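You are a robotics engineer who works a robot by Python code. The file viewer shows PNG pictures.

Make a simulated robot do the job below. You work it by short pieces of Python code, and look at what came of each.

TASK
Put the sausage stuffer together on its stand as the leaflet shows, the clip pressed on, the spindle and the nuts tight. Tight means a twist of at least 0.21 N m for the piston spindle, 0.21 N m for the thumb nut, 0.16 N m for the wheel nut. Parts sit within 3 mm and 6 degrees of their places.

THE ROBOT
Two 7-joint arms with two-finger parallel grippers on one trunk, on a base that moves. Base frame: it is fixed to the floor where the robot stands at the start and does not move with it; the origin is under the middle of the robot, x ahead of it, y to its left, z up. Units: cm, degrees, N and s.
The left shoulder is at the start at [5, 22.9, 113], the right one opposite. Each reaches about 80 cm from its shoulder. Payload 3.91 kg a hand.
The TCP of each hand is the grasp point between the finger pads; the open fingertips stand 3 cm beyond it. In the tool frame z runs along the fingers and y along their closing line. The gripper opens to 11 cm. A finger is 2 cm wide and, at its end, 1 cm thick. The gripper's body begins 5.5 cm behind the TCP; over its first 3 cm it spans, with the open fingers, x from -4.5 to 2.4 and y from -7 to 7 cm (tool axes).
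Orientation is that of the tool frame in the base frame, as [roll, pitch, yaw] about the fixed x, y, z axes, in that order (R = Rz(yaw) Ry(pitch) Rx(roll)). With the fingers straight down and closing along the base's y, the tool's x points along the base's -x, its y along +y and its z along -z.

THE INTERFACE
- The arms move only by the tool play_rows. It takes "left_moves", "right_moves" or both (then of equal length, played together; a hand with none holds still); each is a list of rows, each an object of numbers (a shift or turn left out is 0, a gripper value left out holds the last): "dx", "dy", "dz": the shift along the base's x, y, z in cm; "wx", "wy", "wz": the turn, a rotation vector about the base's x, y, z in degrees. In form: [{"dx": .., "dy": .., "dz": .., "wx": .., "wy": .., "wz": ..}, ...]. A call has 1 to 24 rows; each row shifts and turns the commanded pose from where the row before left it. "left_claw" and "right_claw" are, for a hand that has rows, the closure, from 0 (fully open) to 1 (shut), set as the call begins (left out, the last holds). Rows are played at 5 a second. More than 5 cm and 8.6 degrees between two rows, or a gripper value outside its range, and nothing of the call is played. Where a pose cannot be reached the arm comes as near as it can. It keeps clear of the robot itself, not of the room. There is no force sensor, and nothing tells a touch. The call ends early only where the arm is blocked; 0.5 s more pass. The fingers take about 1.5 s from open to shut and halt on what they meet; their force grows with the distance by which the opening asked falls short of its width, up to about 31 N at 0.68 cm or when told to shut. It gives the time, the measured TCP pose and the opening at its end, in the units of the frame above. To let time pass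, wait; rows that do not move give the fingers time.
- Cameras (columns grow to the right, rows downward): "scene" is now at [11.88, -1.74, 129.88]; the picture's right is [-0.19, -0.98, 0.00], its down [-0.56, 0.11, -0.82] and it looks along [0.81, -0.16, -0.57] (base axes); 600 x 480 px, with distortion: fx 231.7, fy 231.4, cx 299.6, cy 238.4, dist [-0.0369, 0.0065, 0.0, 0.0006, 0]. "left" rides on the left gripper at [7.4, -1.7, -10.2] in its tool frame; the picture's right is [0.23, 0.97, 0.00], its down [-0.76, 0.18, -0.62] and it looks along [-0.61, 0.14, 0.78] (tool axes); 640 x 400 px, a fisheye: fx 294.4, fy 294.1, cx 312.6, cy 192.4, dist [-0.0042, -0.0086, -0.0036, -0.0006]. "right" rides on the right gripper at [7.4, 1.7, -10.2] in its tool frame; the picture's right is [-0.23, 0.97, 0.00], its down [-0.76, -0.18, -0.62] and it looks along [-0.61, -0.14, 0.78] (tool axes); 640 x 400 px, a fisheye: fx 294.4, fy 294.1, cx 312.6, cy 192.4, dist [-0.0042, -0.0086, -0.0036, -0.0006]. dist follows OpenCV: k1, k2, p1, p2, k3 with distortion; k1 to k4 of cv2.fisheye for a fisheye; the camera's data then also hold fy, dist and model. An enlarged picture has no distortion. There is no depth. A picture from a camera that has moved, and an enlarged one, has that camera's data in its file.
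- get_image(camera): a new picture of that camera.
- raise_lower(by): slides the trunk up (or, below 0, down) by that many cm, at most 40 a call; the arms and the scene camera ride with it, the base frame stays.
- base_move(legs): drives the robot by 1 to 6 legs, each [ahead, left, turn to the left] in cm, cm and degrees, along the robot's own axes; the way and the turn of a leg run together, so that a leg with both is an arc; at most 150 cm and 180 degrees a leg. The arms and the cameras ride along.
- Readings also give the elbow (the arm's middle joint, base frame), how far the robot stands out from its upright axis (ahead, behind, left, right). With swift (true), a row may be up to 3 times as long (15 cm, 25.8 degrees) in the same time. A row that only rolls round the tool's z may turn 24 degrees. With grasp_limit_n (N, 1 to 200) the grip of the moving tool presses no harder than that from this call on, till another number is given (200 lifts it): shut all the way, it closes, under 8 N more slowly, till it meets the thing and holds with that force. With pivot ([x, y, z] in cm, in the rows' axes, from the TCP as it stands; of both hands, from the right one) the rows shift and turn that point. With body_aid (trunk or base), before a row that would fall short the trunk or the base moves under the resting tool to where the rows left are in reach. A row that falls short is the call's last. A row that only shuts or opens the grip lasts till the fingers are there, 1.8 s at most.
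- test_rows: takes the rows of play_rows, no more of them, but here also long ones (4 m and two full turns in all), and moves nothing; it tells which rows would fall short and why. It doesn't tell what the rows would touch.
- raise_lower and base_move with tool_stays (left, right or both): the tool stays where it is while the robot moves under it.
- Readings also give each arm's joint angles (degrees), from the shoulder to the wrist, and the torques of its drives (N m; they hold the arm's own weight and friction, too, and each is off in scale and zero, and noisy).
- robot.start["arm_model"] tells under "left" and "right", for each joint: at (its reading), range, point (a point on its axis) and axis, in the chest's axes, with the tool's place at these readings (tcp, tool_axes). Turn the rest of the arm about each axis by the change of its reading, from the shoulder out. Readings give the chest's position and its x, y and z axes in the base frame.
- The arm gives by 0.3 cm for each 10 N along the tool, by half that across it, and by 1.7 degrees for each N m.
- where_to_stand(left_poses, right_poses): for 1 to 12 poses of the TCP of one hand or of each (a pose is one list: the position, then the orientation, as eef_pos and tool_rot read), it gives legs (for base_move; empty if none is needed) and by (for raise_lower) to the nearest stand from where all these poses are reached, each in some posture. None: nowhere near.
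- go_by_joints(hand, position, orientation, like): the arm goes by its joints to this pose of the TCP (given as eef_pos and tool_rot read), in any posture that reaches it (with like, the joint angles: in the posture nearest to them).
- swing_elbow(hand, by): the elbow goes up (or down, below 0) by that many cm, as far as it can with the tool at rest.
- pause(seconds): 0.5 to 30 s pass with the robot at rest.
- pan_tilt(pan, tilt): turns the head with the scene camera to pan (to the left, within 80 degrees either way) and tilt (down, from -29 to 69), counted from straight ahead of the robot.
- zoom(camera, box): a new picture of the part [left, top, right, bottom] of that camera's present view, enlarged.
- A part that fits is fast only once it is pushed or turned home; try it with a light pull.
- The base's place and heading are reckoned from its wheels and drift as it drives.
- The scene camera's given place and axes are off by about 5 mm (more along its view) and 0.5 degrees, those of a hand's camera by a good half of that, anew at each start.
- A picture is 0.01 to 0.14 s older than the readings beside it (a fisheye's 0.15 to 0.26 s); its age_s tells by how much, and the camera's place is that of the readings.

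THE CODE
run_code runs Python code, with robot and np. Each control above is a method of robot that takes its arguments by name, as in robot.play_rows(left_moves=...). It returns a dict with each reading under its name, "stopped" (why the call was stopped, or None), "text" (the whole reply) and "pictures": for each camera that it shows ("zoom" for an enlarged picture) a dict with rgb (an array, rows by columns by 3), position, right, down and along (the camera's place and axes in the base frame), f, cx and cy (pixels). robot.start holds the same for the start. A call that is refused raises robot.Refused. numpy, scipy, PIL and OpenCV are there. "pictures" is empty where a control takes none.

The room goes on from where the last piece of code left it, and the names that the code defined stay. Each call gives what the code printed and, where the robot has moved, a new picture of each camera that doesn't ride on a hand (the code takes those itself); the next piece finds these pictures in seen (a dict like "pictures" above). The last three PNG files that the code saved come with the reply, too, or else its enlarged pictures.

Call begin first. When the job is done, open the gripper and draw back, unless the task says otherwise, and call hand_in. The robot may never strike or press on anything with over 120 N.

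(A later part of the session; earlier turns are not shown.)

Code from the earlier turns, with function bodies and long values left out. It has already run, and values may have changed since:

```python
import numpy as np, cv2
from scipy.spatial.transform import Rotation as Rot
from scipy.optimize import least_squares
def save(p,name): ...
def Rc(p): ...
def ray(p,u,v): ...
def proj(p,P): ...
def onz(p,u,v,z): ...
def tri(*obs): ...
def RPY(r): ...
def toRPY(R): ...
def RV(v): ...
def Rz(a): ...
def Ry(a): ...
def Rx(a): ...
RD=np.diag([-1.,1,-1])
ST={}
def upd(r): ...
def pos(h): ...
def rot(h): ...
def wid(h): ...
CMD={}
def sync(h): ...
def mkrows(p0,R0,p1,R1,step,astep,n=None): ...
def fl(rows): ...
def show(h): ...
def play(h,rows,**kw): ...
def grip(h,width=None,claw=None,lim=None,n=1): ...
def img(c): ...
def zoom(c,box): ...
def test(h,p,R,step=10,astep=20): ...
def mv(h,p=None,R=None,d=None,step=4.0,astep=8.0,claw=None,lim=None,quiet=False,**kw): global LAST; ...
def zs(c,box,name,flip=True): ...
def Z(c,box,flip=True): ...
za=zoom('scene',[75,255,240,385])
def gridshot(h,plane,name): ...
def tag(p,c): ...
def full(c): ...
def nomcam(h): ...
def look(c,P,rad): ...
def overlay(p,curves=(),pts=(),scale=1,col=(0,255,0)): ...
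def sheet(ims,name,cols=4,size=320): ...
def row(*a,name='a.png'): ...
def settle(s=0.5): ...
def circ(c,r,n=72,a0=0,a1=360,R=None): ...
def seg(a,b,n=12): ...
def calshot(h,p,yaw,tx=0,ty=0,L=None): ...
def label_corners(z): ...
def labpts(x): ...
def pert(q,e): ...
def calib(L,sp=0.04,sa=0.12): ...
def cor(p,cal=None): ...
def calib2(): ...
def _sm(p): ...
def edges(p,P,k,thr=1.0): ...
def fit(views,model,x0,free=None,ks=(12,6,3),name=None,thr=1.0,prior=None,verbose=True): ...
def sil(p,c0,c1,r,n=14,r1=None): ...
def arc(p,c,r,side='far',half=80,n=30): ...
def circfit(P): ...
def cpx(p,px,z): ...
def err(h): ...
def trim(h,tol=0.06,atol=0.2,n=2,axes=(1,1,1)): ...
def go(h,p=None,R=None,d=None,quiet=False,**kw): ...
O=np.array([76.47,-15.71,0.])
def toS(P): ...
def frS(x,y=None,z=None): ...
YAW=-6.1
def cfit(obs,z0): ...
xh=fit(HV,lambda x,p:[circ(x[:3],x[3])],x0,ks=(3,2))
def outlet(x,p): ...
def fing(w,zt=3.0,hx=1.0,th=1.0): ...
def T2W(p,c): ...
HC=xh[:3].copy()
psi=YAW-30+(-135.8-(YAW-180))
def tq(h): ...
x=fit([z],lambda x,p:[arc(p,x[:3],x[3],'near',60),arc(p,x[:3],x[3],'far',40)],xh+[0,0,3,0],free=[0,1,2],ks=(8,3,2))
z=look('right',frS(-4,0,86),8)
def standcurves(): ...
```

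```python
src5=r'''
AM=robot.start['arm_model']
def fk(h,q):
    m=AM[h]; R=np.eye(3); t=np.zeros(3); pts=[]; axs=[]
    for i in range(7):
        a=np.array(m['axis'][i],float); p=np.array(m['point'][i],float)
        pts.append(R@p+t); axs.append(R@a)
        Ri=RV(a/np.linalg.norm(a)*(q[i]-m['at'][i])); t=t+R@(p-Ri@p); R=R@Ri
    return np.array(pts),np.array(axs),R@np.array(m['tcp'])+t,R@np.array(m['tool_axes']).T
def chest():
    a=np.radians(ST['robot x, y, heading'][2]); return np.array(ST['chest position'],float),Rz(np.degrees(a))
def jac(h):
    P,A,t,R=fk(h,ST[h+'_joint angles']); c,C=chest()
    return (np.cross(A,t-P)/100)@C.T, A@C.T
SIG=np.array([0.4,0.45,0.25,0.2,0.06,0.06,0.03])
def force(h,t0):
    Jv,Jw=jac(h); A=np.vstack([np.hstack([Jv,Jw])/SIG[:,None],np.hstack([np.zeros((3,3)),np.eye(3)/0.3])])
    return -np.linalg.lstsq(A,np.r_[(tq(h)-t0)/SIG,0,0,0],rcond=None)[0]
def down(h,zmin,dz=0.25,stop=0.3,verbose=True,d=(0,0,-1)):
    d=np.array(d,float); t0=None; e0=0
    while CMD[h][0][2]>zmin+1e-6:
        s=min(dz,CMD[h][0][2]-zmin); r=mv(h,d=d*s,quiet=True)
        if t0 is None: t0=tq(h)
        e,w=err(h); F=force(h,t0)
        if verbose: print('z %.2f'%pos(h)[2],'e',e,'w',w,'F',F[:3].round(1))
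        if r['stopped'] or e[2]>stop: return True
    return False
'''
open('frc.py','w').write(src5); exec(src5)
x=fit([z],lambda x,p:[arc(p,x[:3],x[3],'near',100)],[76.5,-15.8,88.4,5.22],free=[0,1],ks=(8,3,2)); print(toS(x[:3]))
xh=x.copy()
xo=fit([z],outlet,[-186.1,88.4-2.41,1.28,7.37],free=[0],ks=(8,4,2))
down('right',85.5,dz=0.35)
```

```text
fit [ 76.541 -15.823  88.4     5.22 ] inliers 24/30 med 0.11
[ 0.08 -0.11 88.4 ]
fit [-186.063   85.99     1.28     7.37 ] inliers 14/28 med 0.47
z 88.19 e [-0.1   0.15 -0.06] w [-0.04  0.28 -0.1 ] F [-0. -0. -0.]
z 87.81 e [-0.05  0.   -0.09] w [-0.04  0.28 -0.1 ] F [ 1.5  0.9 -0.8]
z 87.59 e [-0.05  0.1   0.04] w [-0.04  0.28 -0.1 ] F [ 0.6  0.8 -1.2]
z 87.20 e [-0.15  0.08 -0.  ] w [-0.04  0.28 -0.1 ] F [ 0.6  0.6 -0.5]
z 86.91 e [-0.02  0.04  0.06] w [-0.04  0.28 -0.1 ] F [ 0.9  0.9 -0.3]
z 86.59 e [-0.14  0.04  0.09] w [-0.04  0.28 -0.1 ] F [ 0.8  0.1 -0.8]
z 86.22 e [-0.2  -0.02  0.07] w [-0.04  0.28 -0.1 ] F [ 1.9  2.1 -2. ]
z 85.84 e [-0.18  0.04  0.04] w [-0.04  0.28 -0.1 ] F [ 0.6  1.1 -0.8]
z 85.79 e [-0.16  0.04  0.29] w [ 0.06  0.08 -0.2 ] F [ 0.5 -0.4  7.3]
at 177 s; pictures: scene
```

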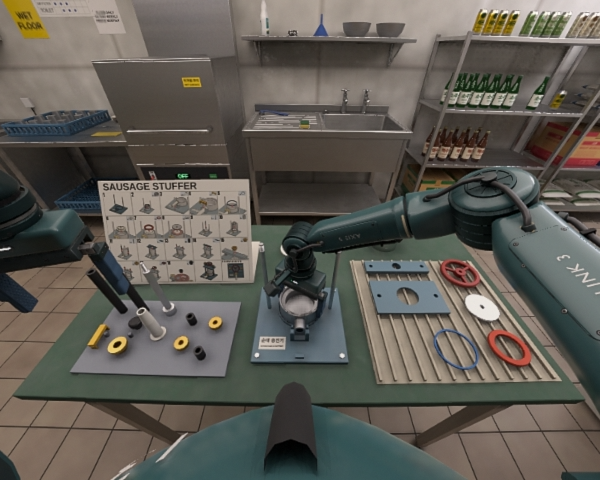

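```python
mv('right',d=[0,0,0.2],quiet=True)
grip('right',11)
mv('right',frS(0,0,90),step=1); mv('right',frS(0,0,98),step=2); settle()
z1=look('right',frS(-2,0,85),8)
mv('right',frS(0,0,109),step=3); mv('right',frS(0,0,109),Rz(YAW-150)@RD); settle()
z2=look('right',frS(-2,0,85),8)
xh=fit([z1,z2],lambda x,p:[circ(x[:3],x[3])],np.r_[frS(0,0,85.6),5.22],ks=(5,3,2),name='a.png'); print(toS(xh[:3]))
xo=fit([z1,z2],outlet,[-186.1,83.15,1.28,7.37],free=[0,3],ks=(6,4,2))
```

```text
right width 11.0
right pos [ 76.21 -15.61  89.94] rpy [-179.9   -0.1  143.6] w 11.0 err [-0.26  0.1  -0.06] q [  99.    8. -119.   83.  -77.   64.  -80.]
right pos [ 76.3  -15.82  97.87] rpy [-179.9   -0.1  143.6] w 11.0 err [-0.17 -0.11 -0.13] q [ 108.   10. -115.   86.  -70.   71.  -81.]
right pos [ 76.46 -15.54 108.86] rpy [-179.9   -0.1  143.6] w 11.0 err [-0.01  0.17 -0.14] q [ 117.   11. -108.   82.  -62.   82.  -84.]
right pos [ 76.36 -15.57 109.  ] rpy [-179.6    0.    23.4] w 11.0 err [-0.11  0.14  0.  ] q [ 129.    5. -126.   83.  -44.   71.   27.]
fit [ 76.427 -15.569  86.032   5.137] inliers 74/144 med 0.15
[-0.06  0.14 86.03]
fit [-185.908   83.15     1.28     7.548] inliers 23/56 med 0.49
at 187 s; pictures: scene, a.png
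```

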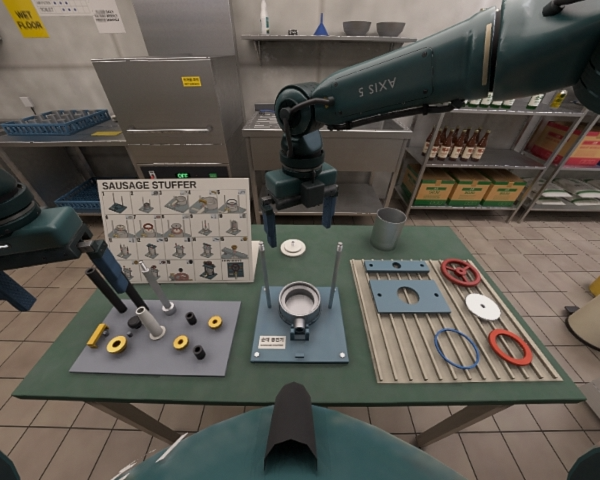

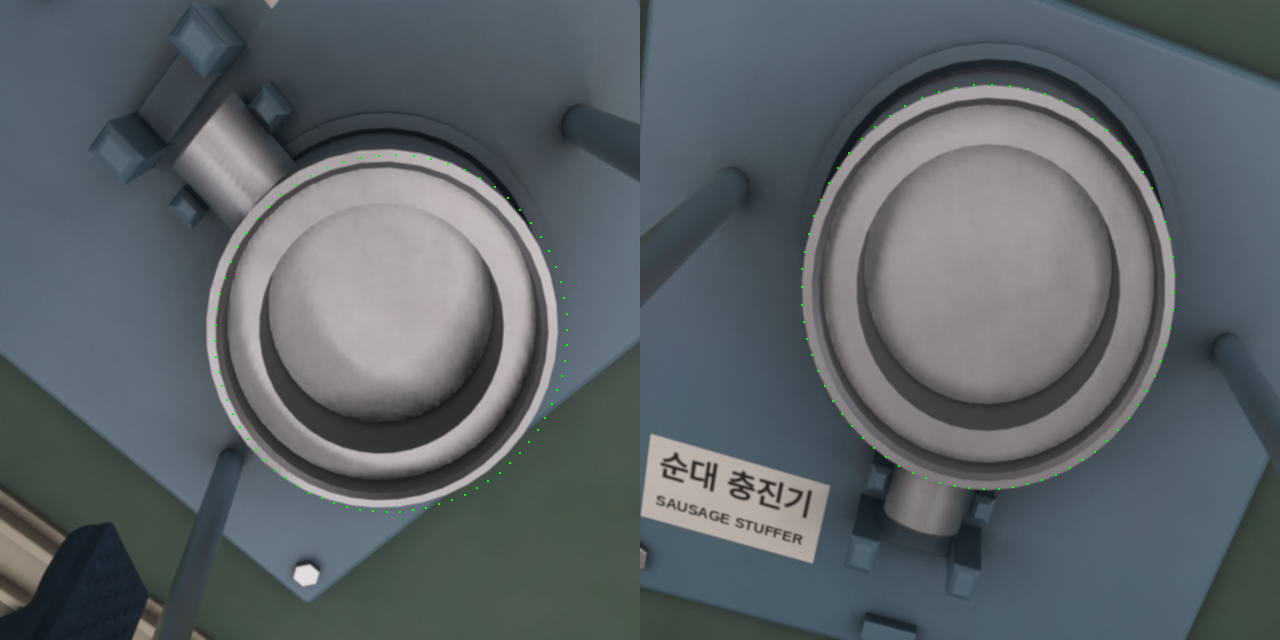

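```python
src6=r'''
def _gr(p):
    if 'gx' not in p:
        im=_sm(p); p['gx']=cv2.Sobel(im,cv2.CV_32F,1,0,ksize=3)/8; p['gy']=cv2.Sobel(im,cv2.CV_32F,0,1,ksize=3)/8
    return p['gx'],p['gy']
def score(views,model,x):
    s=0
    for p in views:
        gx,gy=_gr(p); H,W=gx.shape[:2]
        for c in model(x,p):
            q=np.atleast_2d(proj(p,c)); t=np.gradient(q,axis=0); t/=np.linalg.norm(t,axis=1)[:,None]+1e-9
            i=np.clip(np.round(q[:,1]).astype(int),0,H-1); j=np.clip(np.round(q[:,0]).astype(int),0,W-1)
            g=np.linalg.norm(gx[i,j]*t[:,1:2]-gy[i,j]*t[:,0:1],axis=1); s+=np.sqrt(g).sum()
    return s
def gfit(views,model,x0,free=(0,1),rng=0.4,st=0.04,ks=(3,2),gs=(0,1),**kw):
    x=np.array(x0,float); best=(-1,None); g=np.arange(-rng,rng+1e-6,st)
    for a in g:
        for b in g:
            y=x.copy(); y[gs[0]]+=a; y[gs[1]]+=b; s=score(views,model,y)
            if s>best[0]: best=(s,y)
    return fit(views,model,best[1],free=free,ks=ks,**kw)
'''
open('gfit.py','w').write(src6); exec(src6)
headm=lambda x,p:[circ(x[:3],5.22),circ(x[:3]-[0,0,1.22],3.8)]
for z in (z1,z2):
    x=gfit([z],headm,frS(0,0,85.6),free=(0,1,2)); print(toS(x))
    x=gfit([z],headm,frS(0,0,85.6),free=(0,1)); print(toS(x))
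    x=gfit([z],lambda x,p:[arc(p,x[:3],5.81,'near',50)]+sil(p,x[:3]+frS(0,8,0.4)-O,x[:3]+frS(0,8,4)-O,0.5)+sil(p,x[:3]+frS(0,-8,0.4)-O,x[:3]+frS(0,-8,4)-O,0.5),frS(0,0,81.65),free=(0,1)); print('stand',toS(x))
```

```text
fit [ 76.219 -15.754  85.525] inliers 122/144 med 0.13
[-0.24 -0.07 85.52]
fit [ 76.201 -15.738  85.6  ] inliers 111/144 med 0.46
[-0.26 -0.06 85.6 ]
fit [ 76.3   -15.788  81.65 ] inliers 55/86 med 0.41
stand [-0.16 -0.1  81.65]
fit [ 76.306 -15.596  85.496] inliers 120/144 med 0.10
[-0.17  0.1  85.5 ]
fit [ 76.325 -15.593  85.6  ] inliers 101/144 med 0.42
[-0.16  0.1  85.6 ]
fit [ 76.175 -15.95   81.65 ] inliers 38/86 med 0.08
stand [-0.27 -0.27 81.65]
at 187 s; pictures: none, as the robot has not moved
```

```python
mv('right',frS(-8,-5,110),Rz(-60)@RD,quiet=True); mv('right',[64,-42,108],Rz(-20)@RD)
for n,(u,v,zz) in dict(noz=(307,279,80.5),clip=(85,290,82),bush=(160,321,82.3),wnut=(224,240,82.5),spin=(351,195,81),slv1=(181,200,80.3),slv2=(260,195,80.3),tn1=(389,310,82),tn2=(511,237,82),sp1=(449,334,83),sp2=(423,214,83),peg1=(117,283,81.3),peg2=(205,283,81.3)).items(): print(n,onz(za,u,v,zz),toS(onz(za,u,v,zz)))
NP=onz(za,307,279,80.5)
NV=[];MV=[]
for p,yaw in [([66,16,106],-6),([66,18,106],84)]:
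    mv('left',p,Rz(yaw)@RD); settle(); NV.append(look('left',NP+[0,0,4],6)); MV.append(look('left',[70,20,82],15))
row(*NV,name='a.png'); row(*MV,name='b.png')
```

```text
right pos [ 64.08 -41.77 107.76] rpy [-180.    -0.2  160.1] w 11.0 err [ 0.08  0.23 -0.24] q [ 127.   65. -115.  120.  -73.   91. -114.]
noz [72.49 20.25 80.5 ] [-7.78 35.33 80.5 ]
clip [72.34 33.84 82.  ] [-9.37 48.83 82.  ]
bush [69.48 27.56 82.3 ] [-11.55  42.28  82.3 ]
wnut [74.87 25.87 82.5 ] [-6.01 41.17 82.5 ]
spin [78.71 19.12 81.  ] [-1.47 34.87 81.  ]
slv1 [80.08 32.2  80.3 ] [-1.5  48.02 80.3 ]
slv2 [79.92 26.42 80.3 ] [-1.05 42.26 80.3 ]
tn1 [68.86 13.22 82.  ] [-10.64  27.95  82.  ]
tn2 [73.36  6.19 82.  ] [-5.42 21.44 82.  ]
sp1 [66.38  8.54 83.  ] [-12.61  23.04  83.  ]
sp2 [75.2  12.37 83.  ] [-4.25 27.79 83.  ]
peg1 [73.05 32.57 81.3 ] [-8.53 47.64 81.3 ]
peg2 [72.44 26.59 81.3 ] [-8.5  41.64 81.3 ]
left pos [ 65.92  16.01 106.08] rpy [179.6  -0.2 174. ] w 11.01 err [-0.08  0.01  0.08] q [ 136.   73. -125.  129.  -75.   91. -128.]
left pos [ 65.96  18.05 106.15] rpy [179.8   0.1 -95.7] w 11.01 err [-0.04  0.05  0.15] q [ 138.   77. -126.  128.  -76.   93.  -42.]
at 197 s; pictures: scene, a.png, b.png
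```

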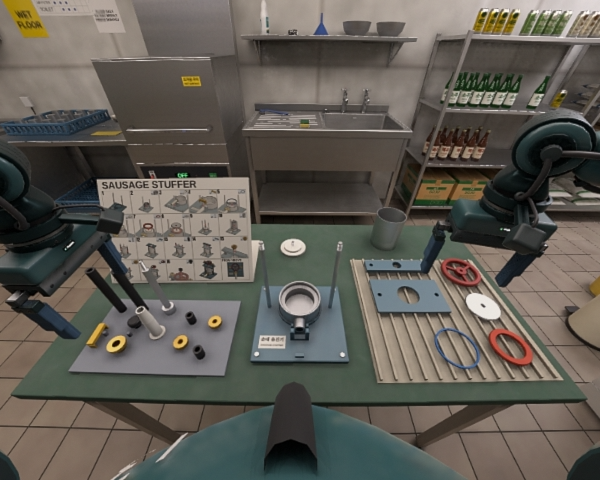

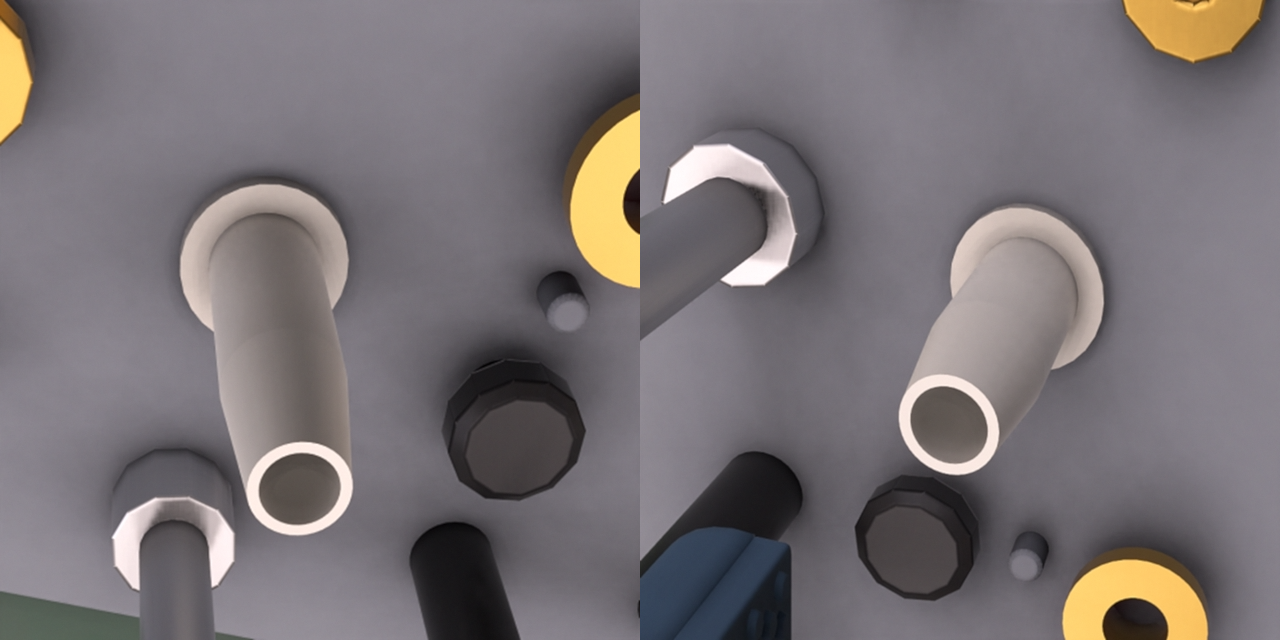

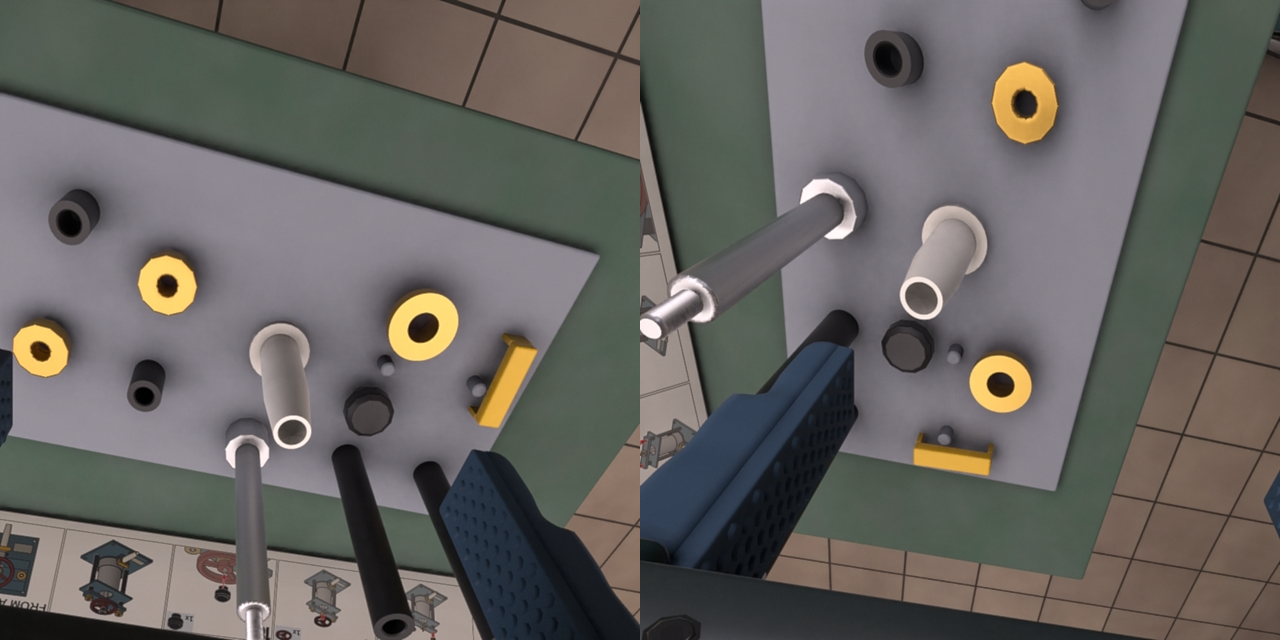

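```python
a,b=NV
x0=cfit([(a,[(247,488),(353,488),(300,442),(300,535)]),(b,[(899,424),(999,425),(947,375),(951,475)])],89); print(x0)
xt=fit(NV,lambda x,p:[circ(x[:3],x[3],40)],x0,ks=(3,2))
x0=cfit([(a,[(180,263),(349,258),(265,184),(205,322)]),(b,[(951,272),(1104,295),(1024,208),(1075,358)])],80.5); print(x0)
xf=fit(NV,lambda x,p:[arc(p,x[:3],x[3],'near',120)],x0,ks=(3,2))
xb=fit(NV,lambda x,p:sil(p,[xt[0],xt[1],82],[xt[0],xt[1],84.5],x[0]),[1.2],ks=(6,3,2))
print('knee',tri((a,221,398),(b,932-640,327)))
row(*[overlay(p,[circ(xt[:3],xt[3]),circ(xf[:3],xf[3])]+[circ([xt[0],xt[1],zz],xb[0],24) for zz in (85,86)]) for p in NV])
a,b=MV
for n,pa,pb in [('spin shoulder',(254,612),(694,298)),('clip top1',(515,346),(992,452)),('clip top2',(537,350),(990,475)),('clip top3',(499,427),(914,465)),('clip top4',(479,423),(917,443)),('bush',(423,327),(1001,384)),('tn1',(167,286),(1025,103)),('sp2',(144,396),(887,60)),('wnut',(368,412),(907,349)),('peg1',(478,390),(944,437)),('matcorner',(600,255),(1056,490))]:
    X,e=tri((a,*pa),(b,pb[0]-640,pb[1])); print(n,X,toS(X),e)
```

```text
[72.31 19.42 91.01  0.9 ]
fit [72.356 19.476 90.93   0.901] inliers 41/80 med 0.07
[72.32 19.41 81.54  1.78]
fit [72.339 19.418 81.703  1.781] inliers 25/60 med 0.10
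fit [1.197] inliers 8/56 med 0.80
knee (array([73.29, 18.7 , 86.49]), [0.44, 0.44])
spin shoulder [78.45 18.25 96.93] [-1.64 33.98 96.93] [0.01, 0.01]
clip top1 [69.73 32.45 82.6 ] [-11.82  47.18  82.6 ] [0.16, 0.16]
clip top2 [69.65 33.59 83.38] [-12.02  48.3   83.38] [0.05, 0.05]
clip top3 [74.85 33.64 82.98] [-6.86 48.9  82.98] [0.08, 0.08]
clip top4 [74.73 32.23 82.72] [-6.83 47.48 82.72] [0.12, 0.12]
bush [69.25 26.87 83.11] [-11.7   41.57  83.11] [0.05, 0.05]
tn1 [68.88 12.62 82.75] [-10.55  27.37  82.75] [0.03, 0.03]
sp2 [74.87 11.74 83.99] [-4.51 27.12 83.99] [0.07, 0.07]
wnut [74.89 25.32 82.9 ] [-5.93 40.63 82.9 ] [0.13, 0.13]
peg1 [72.99 31.85 81.98] [-8.51 46.92 81.98] [0.02, 0.02]
matcorner [64.87 36.11 80.91] [-17.04  50.3   80.91] [0.04, 0.04]
at 197 s; pictures: a.png
```

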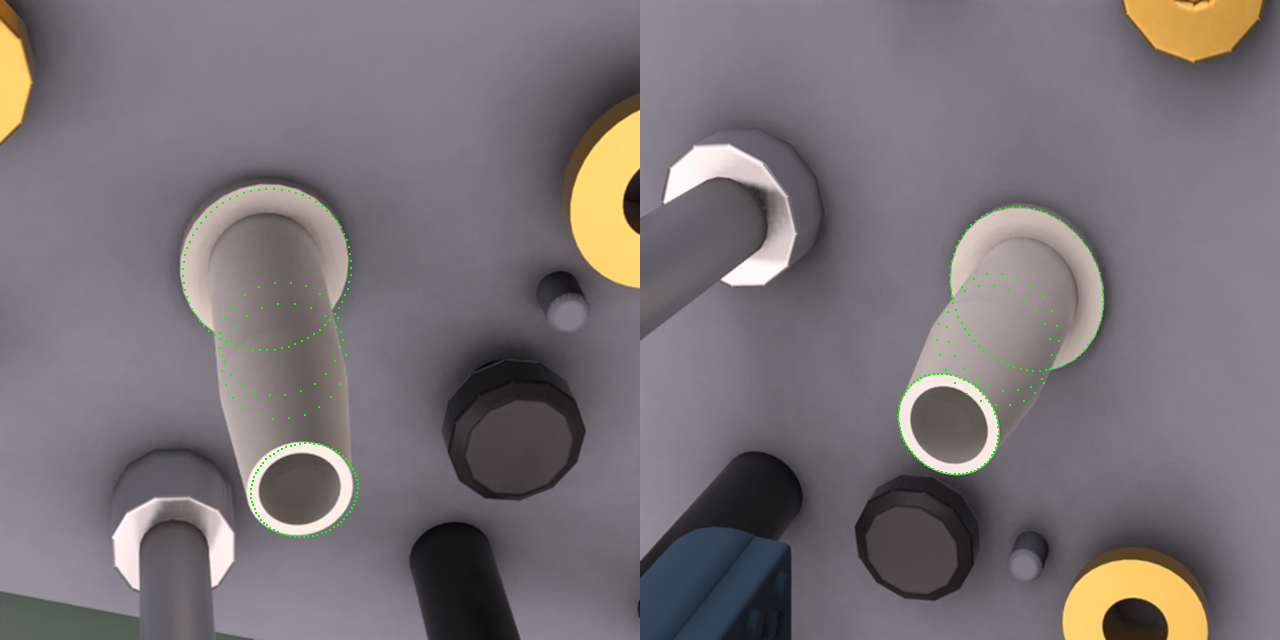

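```python
def testpath(h,poses):
    p0,R0=CMD[h]; rows=[]
    for p,R in poses:
        rows+=mkrows(p0,R0,np.array(p,float),R,15,40); p0,R0=np.array(p,float),R
    t=robot.test_rows(**{h+'_moves':fl(rows[:24])}); print(len(rows),t['text']); return t
NZ=np.array([72.33,19.43,85.5])
for th in (50,58):
  for psi in (-6,-25):
    Rp=Rz(psi)@Ry(-th)@RD; Rq=Rz(YAW)@Ry(-(90-th))@Rz(180)@RD
    pp=NZ-2*Rp[:,2]; pq=frS(-12.2,0,83.15)-2*Rq[:,2]
    print(th,psi)
    testpath('left',[([64,18,104],Rz(0)@RD),(pp-6*Rp[:,2],Rp),(pp,Rp),(pp+[0,0,8],Rp),([65,5,98],Rz(YAW)@Ry(-35)@Rz(90)@RD),(pq+[0,0,10],Rq),(pq,Rq)])
```

```text
50 -6
14 left hand would fall short: row 4, 5, 6, 7, 8, 9, 10, 11, 12, 13, 14 (row 4: joint 4 at its end (1 is at the shoulder); short by 1.5 cm and 6.0 degrees; another posture of the arm reaches the last pose; with body_aid the robot looks for a place from which the rows are in reach)
50 -25
14 left hand would fall short: row 6, 8, 9, 10, 11, 12, 13, 14 (row 6: joint 3, 5 at its end (1 is at the shoulder); short by 1.2 cm and 0.0 degrees; another posture of the arm reaches the last pose; with body_aid the robot looks for a place from which the rows are in reach)
58 -6
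14 left hand would fall short: row 4, 5, 6, 7, 8, 9, 10, 11, 12, 13, 14 (row 4: joint 4 at its end (1 is at the shoulder); short by 2.7 cm and 11.0 degrees; another posture of the arm reaches the last pose; with body_aid the robot looks for a place from which the rows are in reach)
58 -25
14 left hand would fall short: row 6, 7, 8, 9, 10, 11, 12, 13, 14 (row 6: joint 3, 5 at its end (1 is at the shoulder); short by 4.4 cm and 0.0 degrees; another posture of the arm reaches the last pose; with body_aid the robot looks for a place from which the rows are in reach)
at 197 s; pictures: scene
```

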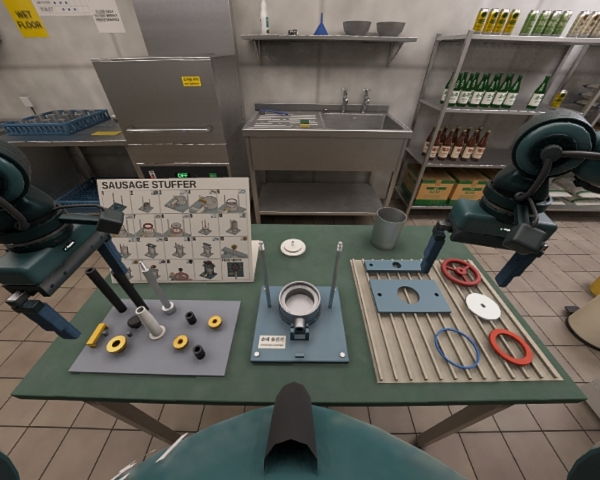

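```python
src7=r'''
def ik(h,p,R,q0,dch=(0,0,0),w=0.02):
    c,C=chest(); c=c+C@np.array(dch,float); pl=C.T@(np.array(p)-c); Rl=C.T@R
    rg=np.array(AM[h]['range']); mid=rg.mean(1); half=(rg[:,1]-rg[:,0])/2
    def res(q):
        _,_,t,Rr=fk(h,q); return np.r_[t-pl,Rot.from_matrix(Rr@Rl.T).as_rotvec(degrees=True)*0.3,w*10*((q-mid)/half)**3]
    s=least_squares(res,np.clip(q0,rg[:,0]+1,rg[:,1]-1),bounds=(rg[:,0],rg[:,1]),max_nfev=60)
    q=s.x; P=fk(h,q)[0]
    return q,float(np.linalg.norm(s.fun[:6])),float(np.minimum(q-rg[:,0],rg[:,1]-q).min()),C@P[3]+c
'''
open('ik.py','w').write(src7); exec(src7)
for dch in [(0,0,0),(0,0,8),(-10,0,0),(-10,0,6)]:
  for th,psi in ((50,-20),(55,-40)):
    Rp=Rz(psi)@Ry(-th)@RD; Rq=Rz(YAW)@Ry(-(90-th))@Rz(180)@RD
    pp=NZ-2*Rp[:,2]; pq=frS(-12.2,0,83.15)-2*Rq[:,2]
    print(dch,th,psi)
    for p,R,q0 in ((pp-5*Rp[:,2],Rp,[90,60,-100,120,-90,40,-120]),(pq,Rq,[90,20,-110,120,-90,40,100])):
        q,e,m,el=ik('left',p,R,np.array(q0,float),dch); print('   ',q.round(0),round(e,2),round(m),el.round(0))
```

```text
(0, 0, 0) 50 -20
    [  96.  108. -134.  136. -164.   24. -126.] 0.01 0 [ 32.  43. 115.]
    [  80.    4. -121.  120. -149.   93.  129.] 0.0 15 [ 67.   9. 111.]
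(0, 0, 0) 55 -40
    [  33.  103.  -81.  122. -139.  -11. -153.] 0.0 19 [ 38.  43. 122.]
    [  80.    6. -118.  119. -145.   90.  125.] 0.0 19 [ 67.  11. 111.]
(0, 0, 8) 50 -20
    [ 101.   99. -147.  124. -164.   16. -123.] 2.93 0 [ 37.  43. 123.]
    [  67.    5. -125.  108. -161.   89.  126.] 0.0 3 [ 65.  10. 112.]
(0, 0, 8) 55 -40
    [  73.   91. -129.  110. -126.  -16. -172.] 0.12 0 [ 40.  43. 124.]
    [  67.    7. -121.  109. -157.   86.  122.] 0.0 7 [ 65.  11. 112.]
(-10, 0, 0) 50 -20
    [ -10.   82.  -17.  121. -147.   28. -134.] 0.0 17 [ 31.  43. 112.]
    [  79.   10. -115.  106. -148.   80.  113.] 0.0 16 [ 57.  14. 111.]
(-10, 0, 0) 55 -40
    [ 109.   86. -147.  107. -164.   -8. -123.] 1.04 0 [ 34.  43. 117.]
    [  79.   12. -112.  105. -143.   78.  108.] 0.0 21 [ 57.  14. 111.]
(-10, 0, 6) 50 -20
    [  -9.   70.  -21.  114. -151.   27. -142.] 0.0 13 [ 30.  42. 112.]
    [  71.    9. -117.   98. -156.   76.  113.] 0.0 8 [ 56.  13. 113.]
(-10, 0, 6) 55 -40
    [  74.   81. -118.  100. -151.  -10. -137.] 0.01 13 [ 36.  43. 121.]
    [  71.   10. -114.   97. -150.   74.  108.] 0.0 14 [ 56.  14. 113.]
at 197 s; pictures: none, as the robot has not moved
```

```python
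def best(h,p,R,dch=(0,0,0)):
    o=[]
    for q0 in ([90,50,-100,110,-90,50,-100],[90,50,-100,110,-90,50,80],[40,40,-60,110,0,40,0],[30,60,-30,110,-40,-40,100],[30,60,-30,110,-40,-40,-100]):
        q,e,m,el=ik(h,p,R,np.array(q0,float),dch)
        if e<0.1: o.append((m,q,el))
    return max(o,key=lambda a:a[0]) if o else None
for h,psis in (('left',(-50,-20,10)),('right',(45,75))):
  for up in (0,180):
    th=62
    Rq=Rz(YAW)@Ry(-(90-th))@Rz(180-up)@RD; b=best(h,frS(-12.2,0,83.15)-2*Rq[:,2],Rq); print(h,up,'place',b and (round(b[0]),b[1].round(0),b[2].round(0)))
    for psi in psis:
        Rp=Rz(psi)@Ry(-th)@Rz(up)@RD; b=best(h,NZ-4*Rp[:,2],Rp); print('    pick',psi,b and (round(b[0]),b[1].round(0),b[2].round(0)))
```

```text
left 0 place (26, array([  80.,    9., -114.,  118., -137.,   85.,  119.]), array([ 67.,  12., 111.]))
    pick -50 (34, array([  9.,  95., -58., 110.,  28.,  26.,  34.]), array([ 41.,  43., 119.]))
    pick -20 (16, array([  2.,  94., -59., 128., 124.,  34., -51.]), array([ 41.,  43., 118.]))
    pick 10 (8, array([ -5.,  74., -47., 136., -27., -70., 101.]), array([ 40.,  41., 107.]))
left 180 place (26, array([  84.,    7., -118.,  118., -135.,   82.,  -57.]), array([ 68.,  11., 113.]))
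    pick -50 (35, array([-23.,  30.,  30., 109.,  92., -68., 115.]), array([30., 29., 93.]))
    pick -20 (16, array([-25.,   4.,  34., 128.,  58., -59., 136.]), array([26., 16., 89.]))
    pick 10 (8, array([  0.,  75., -53., 136., -27., -71., -77.]), array([ 41.,  41., 108.]))
right 0 place (24, array([  80.,   11., -115.,  120., -138.,   86.,  120.]), array([ 62., -41., 111.]))
    pick 45 (6, array([ 42., -17., -86.,  74.,  -6., -48.,  55.]), array([ 53., -25.,  96.]))
    pick 75 (12, array([ 51., -11., -84.,  69.,  55., -26.,  -6.]), array([ 57., -28.,  99.]))
right 180 place (24, array([  84.,    9., -119.,  120., -136.,   82.,  -57.]), array([ 63., -40., 114.]))
    pick 45 (6, array([  48.,  -17.,  -93.,   74.,   -3.,  -48., -116.]), array([ 55., -25.,  98.]))
    pick 75 (13, array([  53.,  -10.,  -86.,   69., -125.,   24.,   -4.]), array([ 57., -28.,  99.]))
at 197 s; pictures: none, as the robot has not moved
```

```python
for th,psi in ((55,-45),(60,-55),(50,-40),(45,-35)):
    Rp=Rz(psi)@Ry(-th)@RD; Rq=Rz(YAW)@Ry(-(90-th))@Rz(180)@RD
    pp=NZ-2*Rp[:,2]; pq=frS(-12.2,0,83.15)-2*Rq[:,2]
    print(th,psi)
    testpath('left',[([66,18,106],Rz(0)@RD),([68,22,104],Rz(psi)@Ry(-30)@RD),(pp-5*Rp[:,2],Rp),(pp,Rp),(pp+[0,0,10],Rp),([66,12,100],Rz(YAW)@Ry(-20)@RD),([65,5,98],Rz(YAW)@Ry(-25)@Rz(90)@RD),(pq+[0,0,10],Rq),(pq,Rq)])
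```

```text
55 -45
17 left hand would fall short: row 5, 6, 7, 8, 9, 10, 11, 12, 13, 14, 15 (row 5: joint 7 at its end (1 is at the shoulder); short by 1.3 cm and 14.0 degrees; another posture of the arm reaches the last pose; with body_aid the robot looks for a place from which the rows are in reach)
60 -55
18 left hand would fall short: row 5, 6, 7, 8, 9, 10, 11, 12, 13, 14, 15, 16 (row 5: joint 7 at its end (1 is at the shoulder); short by 1.8 cm and 23.0 degrees; another posture of the arm reaches the last pose; with body_aid the robot looks for a place from which the rows are in reach)
50 -40
17 left hand would fall short: row 5, 6, 7, 8, 10, 11, 12, 13, 14, 15, 16 (row 5: joint 7 at its end (1 is at the shoulder); short by 1.0 cm and 9.0 degrees; another posture of the arm reaches the last pose; with body_aid the robot looks for a place from which the rows are in reach)
45 -35
16 left hand would fall short: row 5, 6, 9, 10, 11, 12, 13, 14, 15 (row 5: joint 7 at its end (1 is at the shoulder); short by 0.6 cm and 5.0 degrees; another posture of the arm reaches the last pose; with body_aid the robot looks for a place from which the rows are in reach)
at 197 s; pictures: scene
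```

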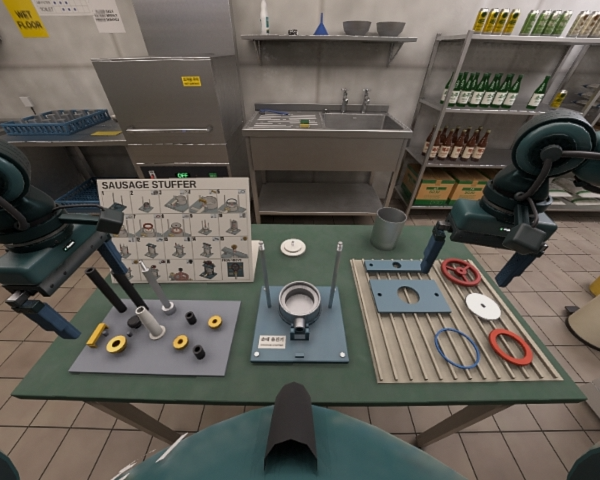

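```python
for th,psi in ((55,-45),(62,-55),(62,-40),(68,-50)):
    Rp=Rz(psi)@Ry(-th)@Rz(180)@RD; Rq=Rz(YAW)@Ry(-(90-th))@RD
    pp=NZ-2*Rp[:,2]; pq=frS(-12.2,0,83.15)-2*Rq[:,2]
    print(th,psi)
    testpath('left',[([68,22,106],Rz(psi)@Ry(-30)@Rz(180)@RD),(pp-5*Rp[:,2],Rp),(pp,Rp),(pp+[0,0,10],Rp),([66,12,100],Rz(-20)@Ry(-20)@Rz(170)@RD),([65,5,98],Rz(YAW)@Ry(-20)@Rz(90)@RD),(pq+[0,0,10],Rq),(pq,Rq)])
```

```text
55 -45
13 left hand would fall short: row 8, 9 (row 8: joint 4 at its end (1 is at the shoulder); short by 0.7 cm and 6.0 degrees; another posture of the arm reaches the last pose; with body_aid the robot looks for a place from which the rows are in reach)
62 -55
14 left hand would fall short: row 9, 10 (row 9: joint 4 at its end (1 is at the shoulder); short by 1.3 cm and 11.0 degrees; another posture of the arm reaches the last pose; with body_aid the robot looks for a place from which the rows are in reach)
62 -40
14 left hand would fall short: row 9, 10, 11, 12, 13, 14 (row 9: joint 4 at its end (1 is at the shoulder); short by 1.3 cm and 11.0 degrees; another posture of the arm reaches the last pose; with body_aid the robot looks for a place from which the rows are in reach)
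68 -50
14 left hand would fall short: row 9, 10 (row 9: joint 4 at its end (1 is at the shoulder); short by 1.3 cm and 11.0 degrees; another posture of the arm reaches the last pose; with body_aid the robot looks for a place from which the rows are in reach)
at 197 s; pictures: scene
```

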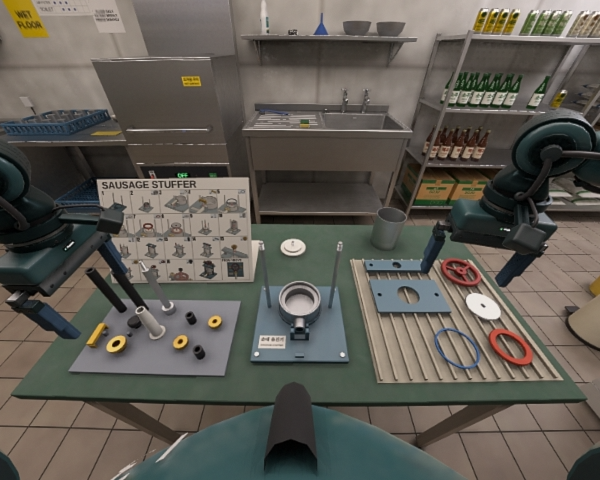

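```python
th,psi=62,-55
Rp=Rz(psi)@Ry(-th)@Rz(180)@RD; Rq=Rz(YAW)@Ry(-(90-th))@RD
pp=NZ-2*Rp[:,2]
grip('left',5.5)
mv('left',[68,24,106],Rz(psi)@Ry(-30)@Rz(180)@RD,step=3)
mv('left',pp-6*Rp[:,2]+[0,0,8],Rp,step=2.5)
go('left',pp-5*Rp[:,2],Rp,step=2); settle()
n3=look('left',NZ+[0,0,0.5],6)
nozm=lambda x,p:[circ([x[0],x[1],x[2]],0.9,40),arc(p,[x[0],x[1],x[3]],1.8,'near',110)]
row(overlay(n3,nozm([72.33,19.43,90.95,81.4],n3)),full('left'))
```

```text
left width 5.53
left pos [ 67.98  23.87 106.18] rpy [180. -30. -55.] w 5.53 err [-0.02 -0.13  0.18] q [ 137.  105. -119.  123.  -76.   84.  -26.]
left pos [68.27 25.1  97.34] rpy [-179.7  -62.1  -55.5] w 5.53 err [-0.01 -0.12  0.08] q [ 142.  132. -136.  115.  -67.   66.  -62.]
left [68.88 24.49 88.96] err [ 0.1  -0.    0.17] [-0.22  0.31 -0.11] w 5.53 q [ 153.  143. -147.  107.  -78.   71.  -70.]
at 204 s; pictures: scene, a.png
```

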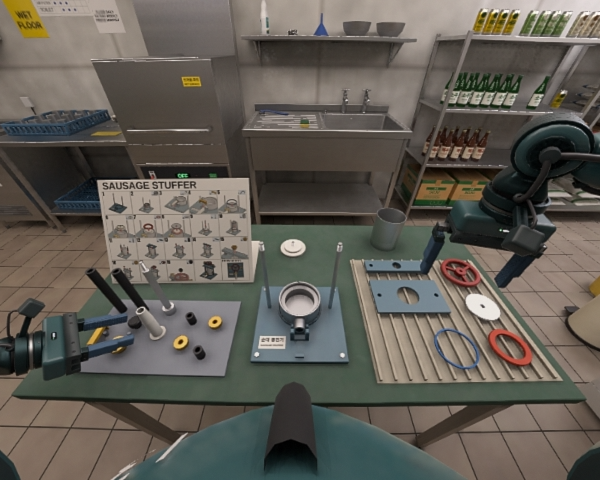

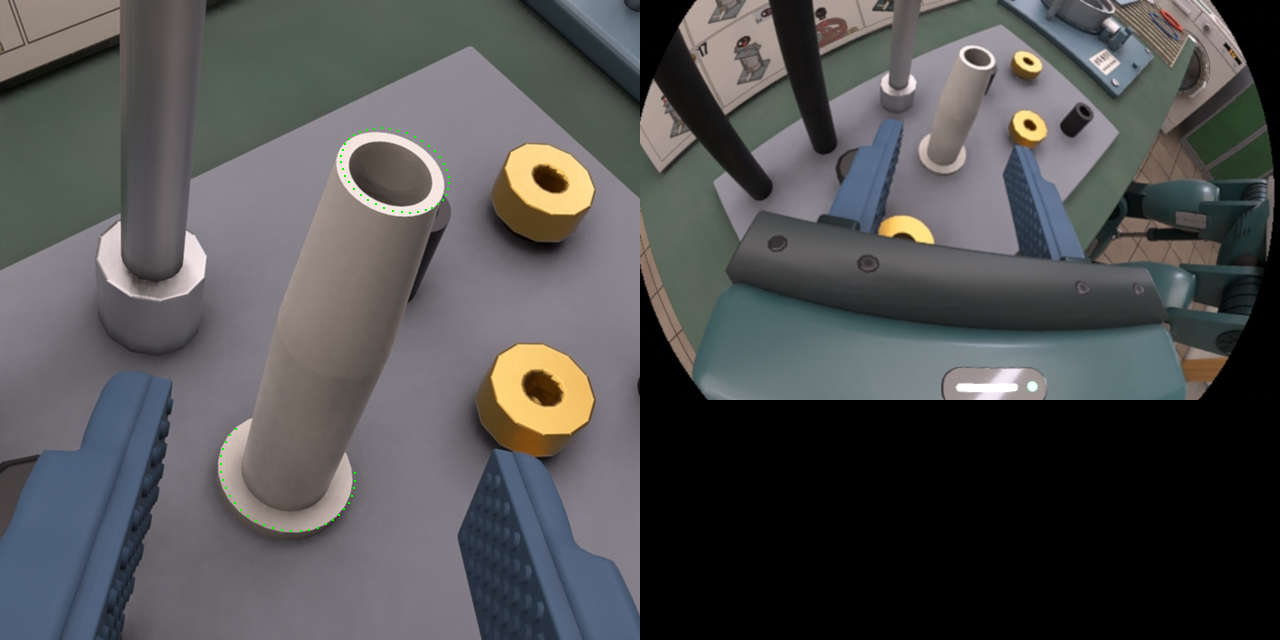

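```python
nozm=lambda x,p:[circ([x[0],x[1],x[2]],0.9,40),arc(p,[x[0],x[1],x[3]],1.8,'near',110)]+sil(p,[x[0],x[1],82],[x[0],x[1],86],x[4])
x=gfit([n3],nozm,[72.33,19.43,90.95,81.35,1.2],free=(0,1,2,3,4),rng=0.2,st=0.02,ks=(4,3,2))
x2=fit([n3],lambda y,p:[arc(p,[x[0],x[1],y[0]],1.8,'near',50)],[x[3]-0.3],ks=(4,2))
row(overlay(n3,nozm(x,n3)+[arc(n3,[x[0],x[1],x2[0]],1.8,'near',50),arc(n3,[x[0],x[1],87],1.2,'near',80)],scale=1.5))
print(ST['left_elbow'])
t=testpath('left',[(pp,Rp),(pp+[0,0,3],Rp),(pp+[0,0,10],Rp)])
```

```text
fit [72.374 19.495 90.887 81.378  1.195] inliers 77/98 med 0.15
fit [81.378] inliers 27/30 med 0.09
[29.7, 32.57, 95.76]
3 left hand would fall short: row 1, 2, 3 (row 1: joint 2, 3 at its end (1 is at the shoulder); short by 4.1 cm and 0.0 degrees; another posture of the arm reaches the last pose; with body_aid the robot looks for a place from which the rows are in reach)
at 204 s; pictures: scene, a.png
```

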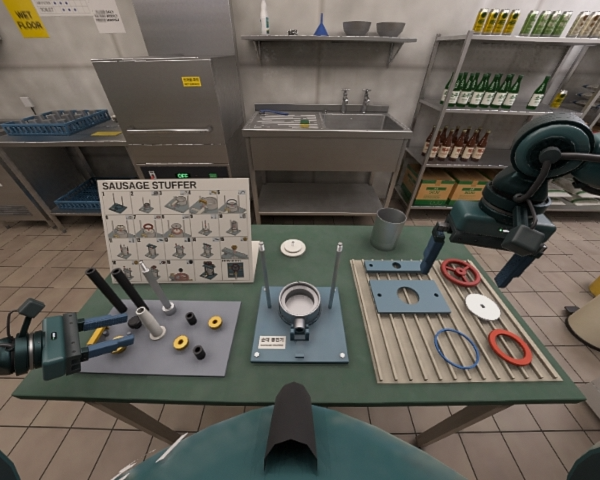

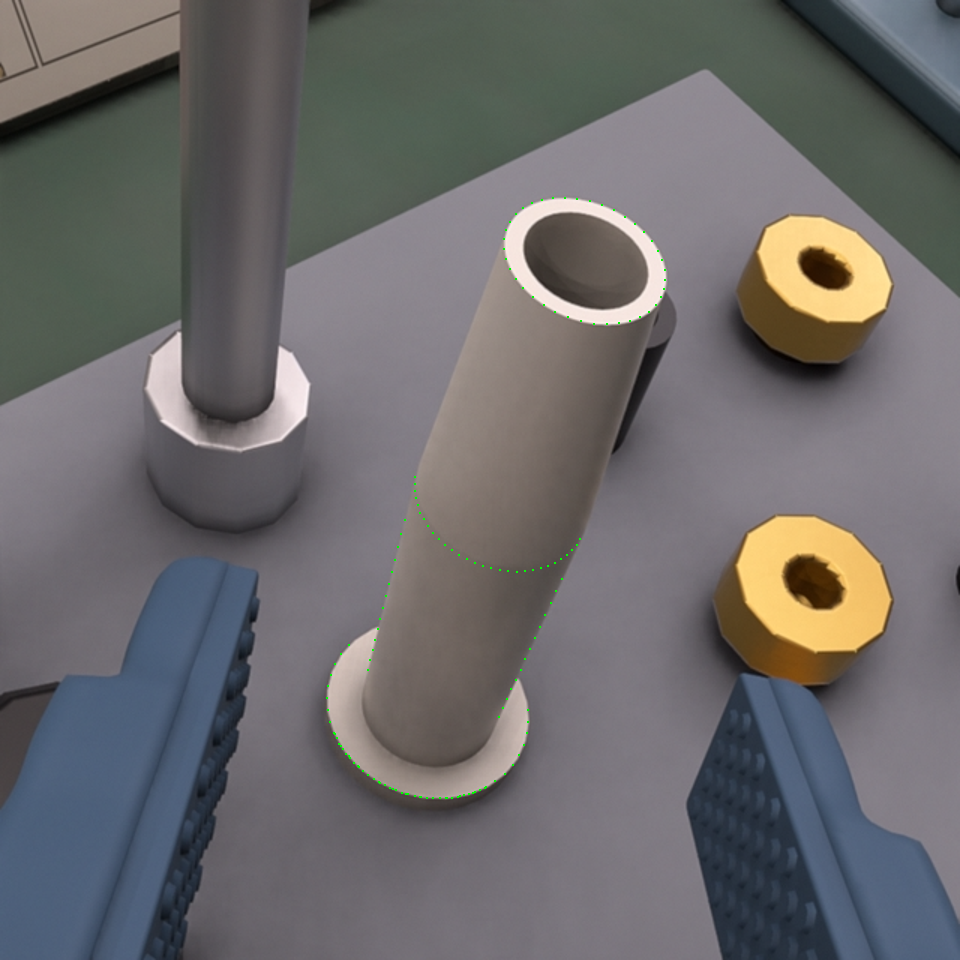

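```python
NZ=np.array([72.37,19.49,85.4]); pp=NZ-2*Rp[:,2]
mv('left',d=[0,0,3],step=1.5)
r=upd(robot.swing_elbow(hand='left',by=22)); print(r['text'][:900]); show('left')
t=testpath('left',[(pp-4*Rp[:,2],Rp),(pp,Rp),(pp+[0,0,3],Rp),(pp+[0,0,10],Rp)])
```

```text
left pos [68.86 24.43 91.89] rpy [179.2 -61.8 -54.3] w 5.53 err [ 0.08 -0.06  0.1 ] q [ 148.  136. -145.  110.  -73.   66.  -67.]
t: 207.2
left_eef_pos: [68.83, 24.46, 91.88]
left_tool_rot: [179.3, -62.0, -54.5]
left_width: 5.53
left_joint angles: [56.6, 101.6, -96.9, 109.9, -0.5, 33.7, -119.5]
left_joint torques: [2.75, 3.9, 3.44, -0.11, 0.41, 0.47, -0.09]
left_elbow: [36.75, 43.34, 120.19]
right_eef_pos: [64.02, -41.72, 107.79]
right_tool_rot: [-179.9, -0.2, 160.0]
right_width: 11.0
right_joint angles: [127.8, 65.0, -116.3, 120.3, -72.6, 89.9, -114.2]
right_joint torques: [12.69, -5.4, 7.17, -0.11, -0.18, 0.04, -0.02]
right_elbow: [41.64, -62.02, 126.45]
trunk travel left (down, up): [-39.8, 10.5]
robot x, y, heading: [29.7, -10.03, -5.7]
stands out: [42.0, 29.5, 58.8, 57.1]
chest position: [29.93, -10.25, 117.96]
chest axes: [[0.9947, -0.1028, 0.0002], [0.1028, 0.9947, 0.0], [-0.0002, 0.0, 1.0]]
head pan, tilt: [0.0, 40.1]
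left pos [68.83 24.46 91.88] rpy [179.3 -62.  -54.5] w 5.53 err [ 0.05 -0.03  0.09] q [  57.  102.  -97.  110.   -0.   34. -120.]
4 every row is in reach
at 207 s; pictures: scene
```

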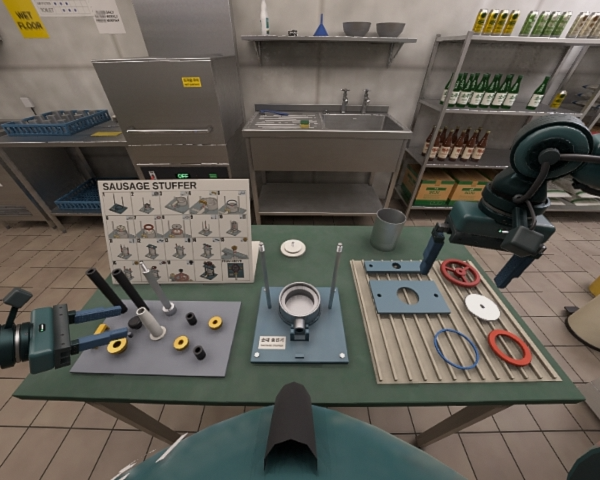

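```python
go('left',pp-4*Rp[:,2],Rp,step=1.5)
go('left',pp,Rp,step=1.0); settle()
n4=look('left',NZ+[0,0,0.5],7)
x=gfit([n4],nozm,[72.37,19.49,90.89,81.38,1.2],free=(0,1),rng=0.3,st=0.02,ks=(4,3,2))
print('in tool',(np.array([x[0],x[1],85.4])-n4['Ph'])@n4['Rh'])
row(overlay(n4,nozm(x,n4)+[T2W(n4,c) for c in fing(wid('left'))]))
```

```text
left [69.27 23.8  88.09] err [-0.06 -0.03 -0.13] [ 0.3  -0.25 -0.09] w 5.53 q [  57.   96. -103.  106.    7.   32. -130.]
left [71.3  21.05 86.28] err [-0.06  0.11 -0.06] [0.   0.17 0.04] w 5.53 q [  57.   90. -103.  105.   11.   28. -133.]
fit [72.349 19.483 90.89  81.38   1.2  ] inliers 68/98 med 0.41
in tool [0.11 0.05 2.07]
at 212 s; pictures: scene, a.png
```

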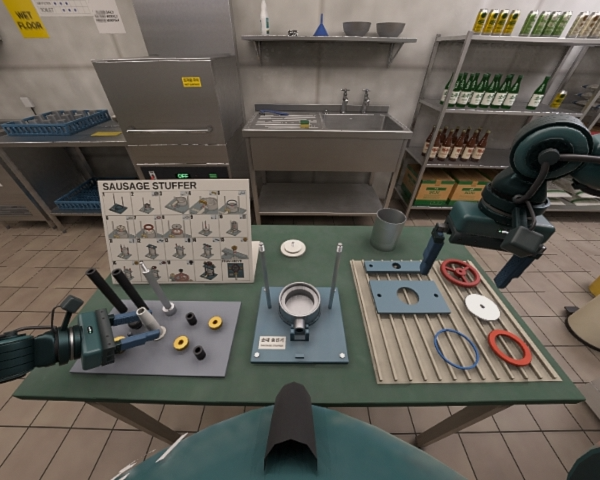

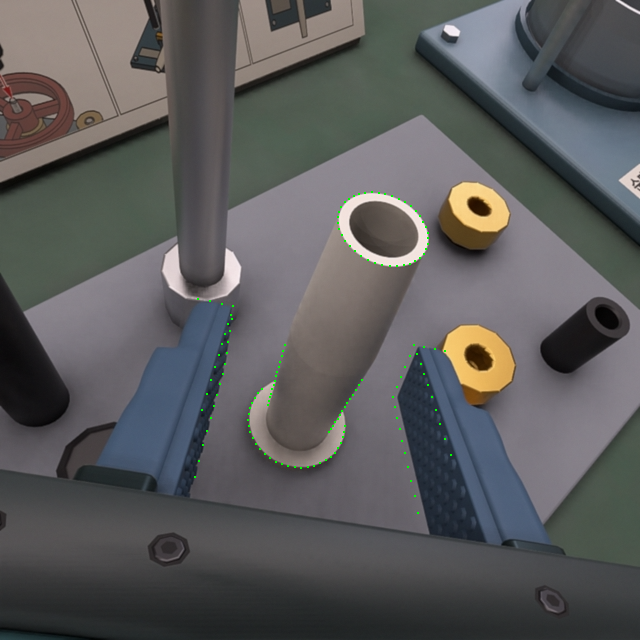

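```python
grip('left',claw=1,lim=25); show('left')
mv('left',d=[0,0,2],step=0.5); mv('left',d=[0,0,4],step=1); settle()
n5=look('left',NZ+[0,0,6.5],7)
def nozT(x,p):
    # in tool frame: flange-top centre x[:3], axis angles x[3] (pitch), x[4] (sideways)
    Rn=Ry(x[3])@Rx(x[4]); c=np.array(x[:3]); u=Rn[:,2]
    W=lambda q:T2W(p,q)
    return [W(circ(c+u*9.51,0.9,40,R=Rn)),W(circ(c,1.8,40,R=Rn))]+sil(p,W(c+u*0.5),W(c+u*5.3),1.2)
c0=(np.array([72.35,19.48,81.38])-n4['Ph'])@n4['Rh']; print(c0)
xn=fit([n5],nozT,np.r_[c0,180-62,0],ks=(10,6,3,2),prior=[3,3,3,0.5,0.5],name='a.png')
```

```text
left width 2.3
left pos [71.3  21.04 86.28] rpy [179.7 -61.9 -54.7] w 2.3 err [-0.06  0.1  -0.06] q [  57.   90. -103.  105.   11.   28. -133.]
left pos [71.33 21.   88.19] rpy [179.8 -61.9 -54.7] w 2.29 err [-0.03  0.06 -0.15] q [  58.   92. -101.  107.    5.   27. -126.]
left pos [71.06 21.15 92.46] rpy [179.8 -61.9 -54.7] w 2.29 err [-0.3   0.21  0.12] q [  58.   97.  -94.  112.   -5.   27. -112.]
[-3.43  0.04  3.96]
fit [ -3.752   0.093   4.342 115.437  -0.598] inliers 43/108 med 0.40
at 217 s; pictures: scene, a.png
```

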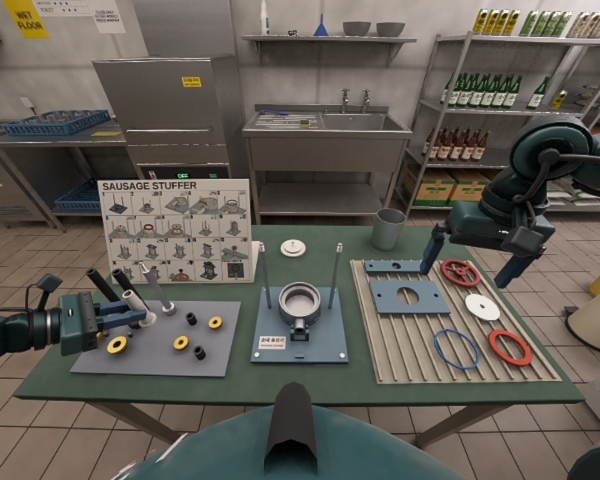

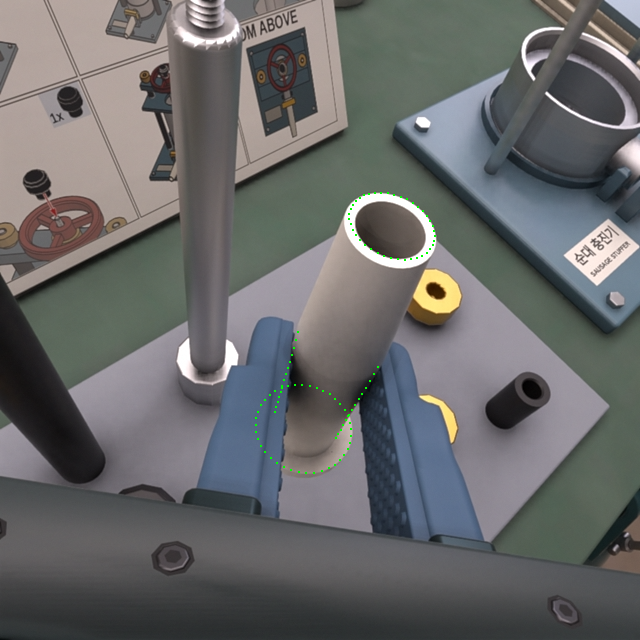

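```python
def nozT(x,p):
    Rn=Ry(x[3])@Rx(x[4]); c=np.array(x[:3]); u=Rn[:,2]
    W=lambda q:T2W(p,q)
    return [W(circ(c+u*9.51,0.9,40,R=Rn)),W(circ(c,1.8,14,-25,45,R=Rn))]+sil(p,W(c+u*5.9),W(c+u*9.3),1.18,r1=0.915)
xn=gfit([n5],nozT,np.r_[c0,180-62,0],free=range(5),gs=(1,2),rng=0.2,st=0.02,ks=(4,3,2),prior=[10,10,10,1,1],name='a.png')
Rq=Rz(YAW)@Ry(-28)@RD
t=testpath('left',[([70,18,100],Rz(-55)@Ry(-40)@Rz(180)@RD),([68,8,101],Rz(-40)@Ry(-10)@Rz(170)@RD),([66,-2,101],Rz(YAW)@Rz(70)@RD),([65,-10,98],Rz(YAW)@Ry(-10)@RD),(frS(-13,0,92),Rq),(frS(-13,0,85),Rq)])
```

```text
fit [ -3.484  -0.029   3.85  117.463  -0.234] inliers 64/82 med 0.16
8 every row is in reach
at 217 s; pictures: scene, a.png
```

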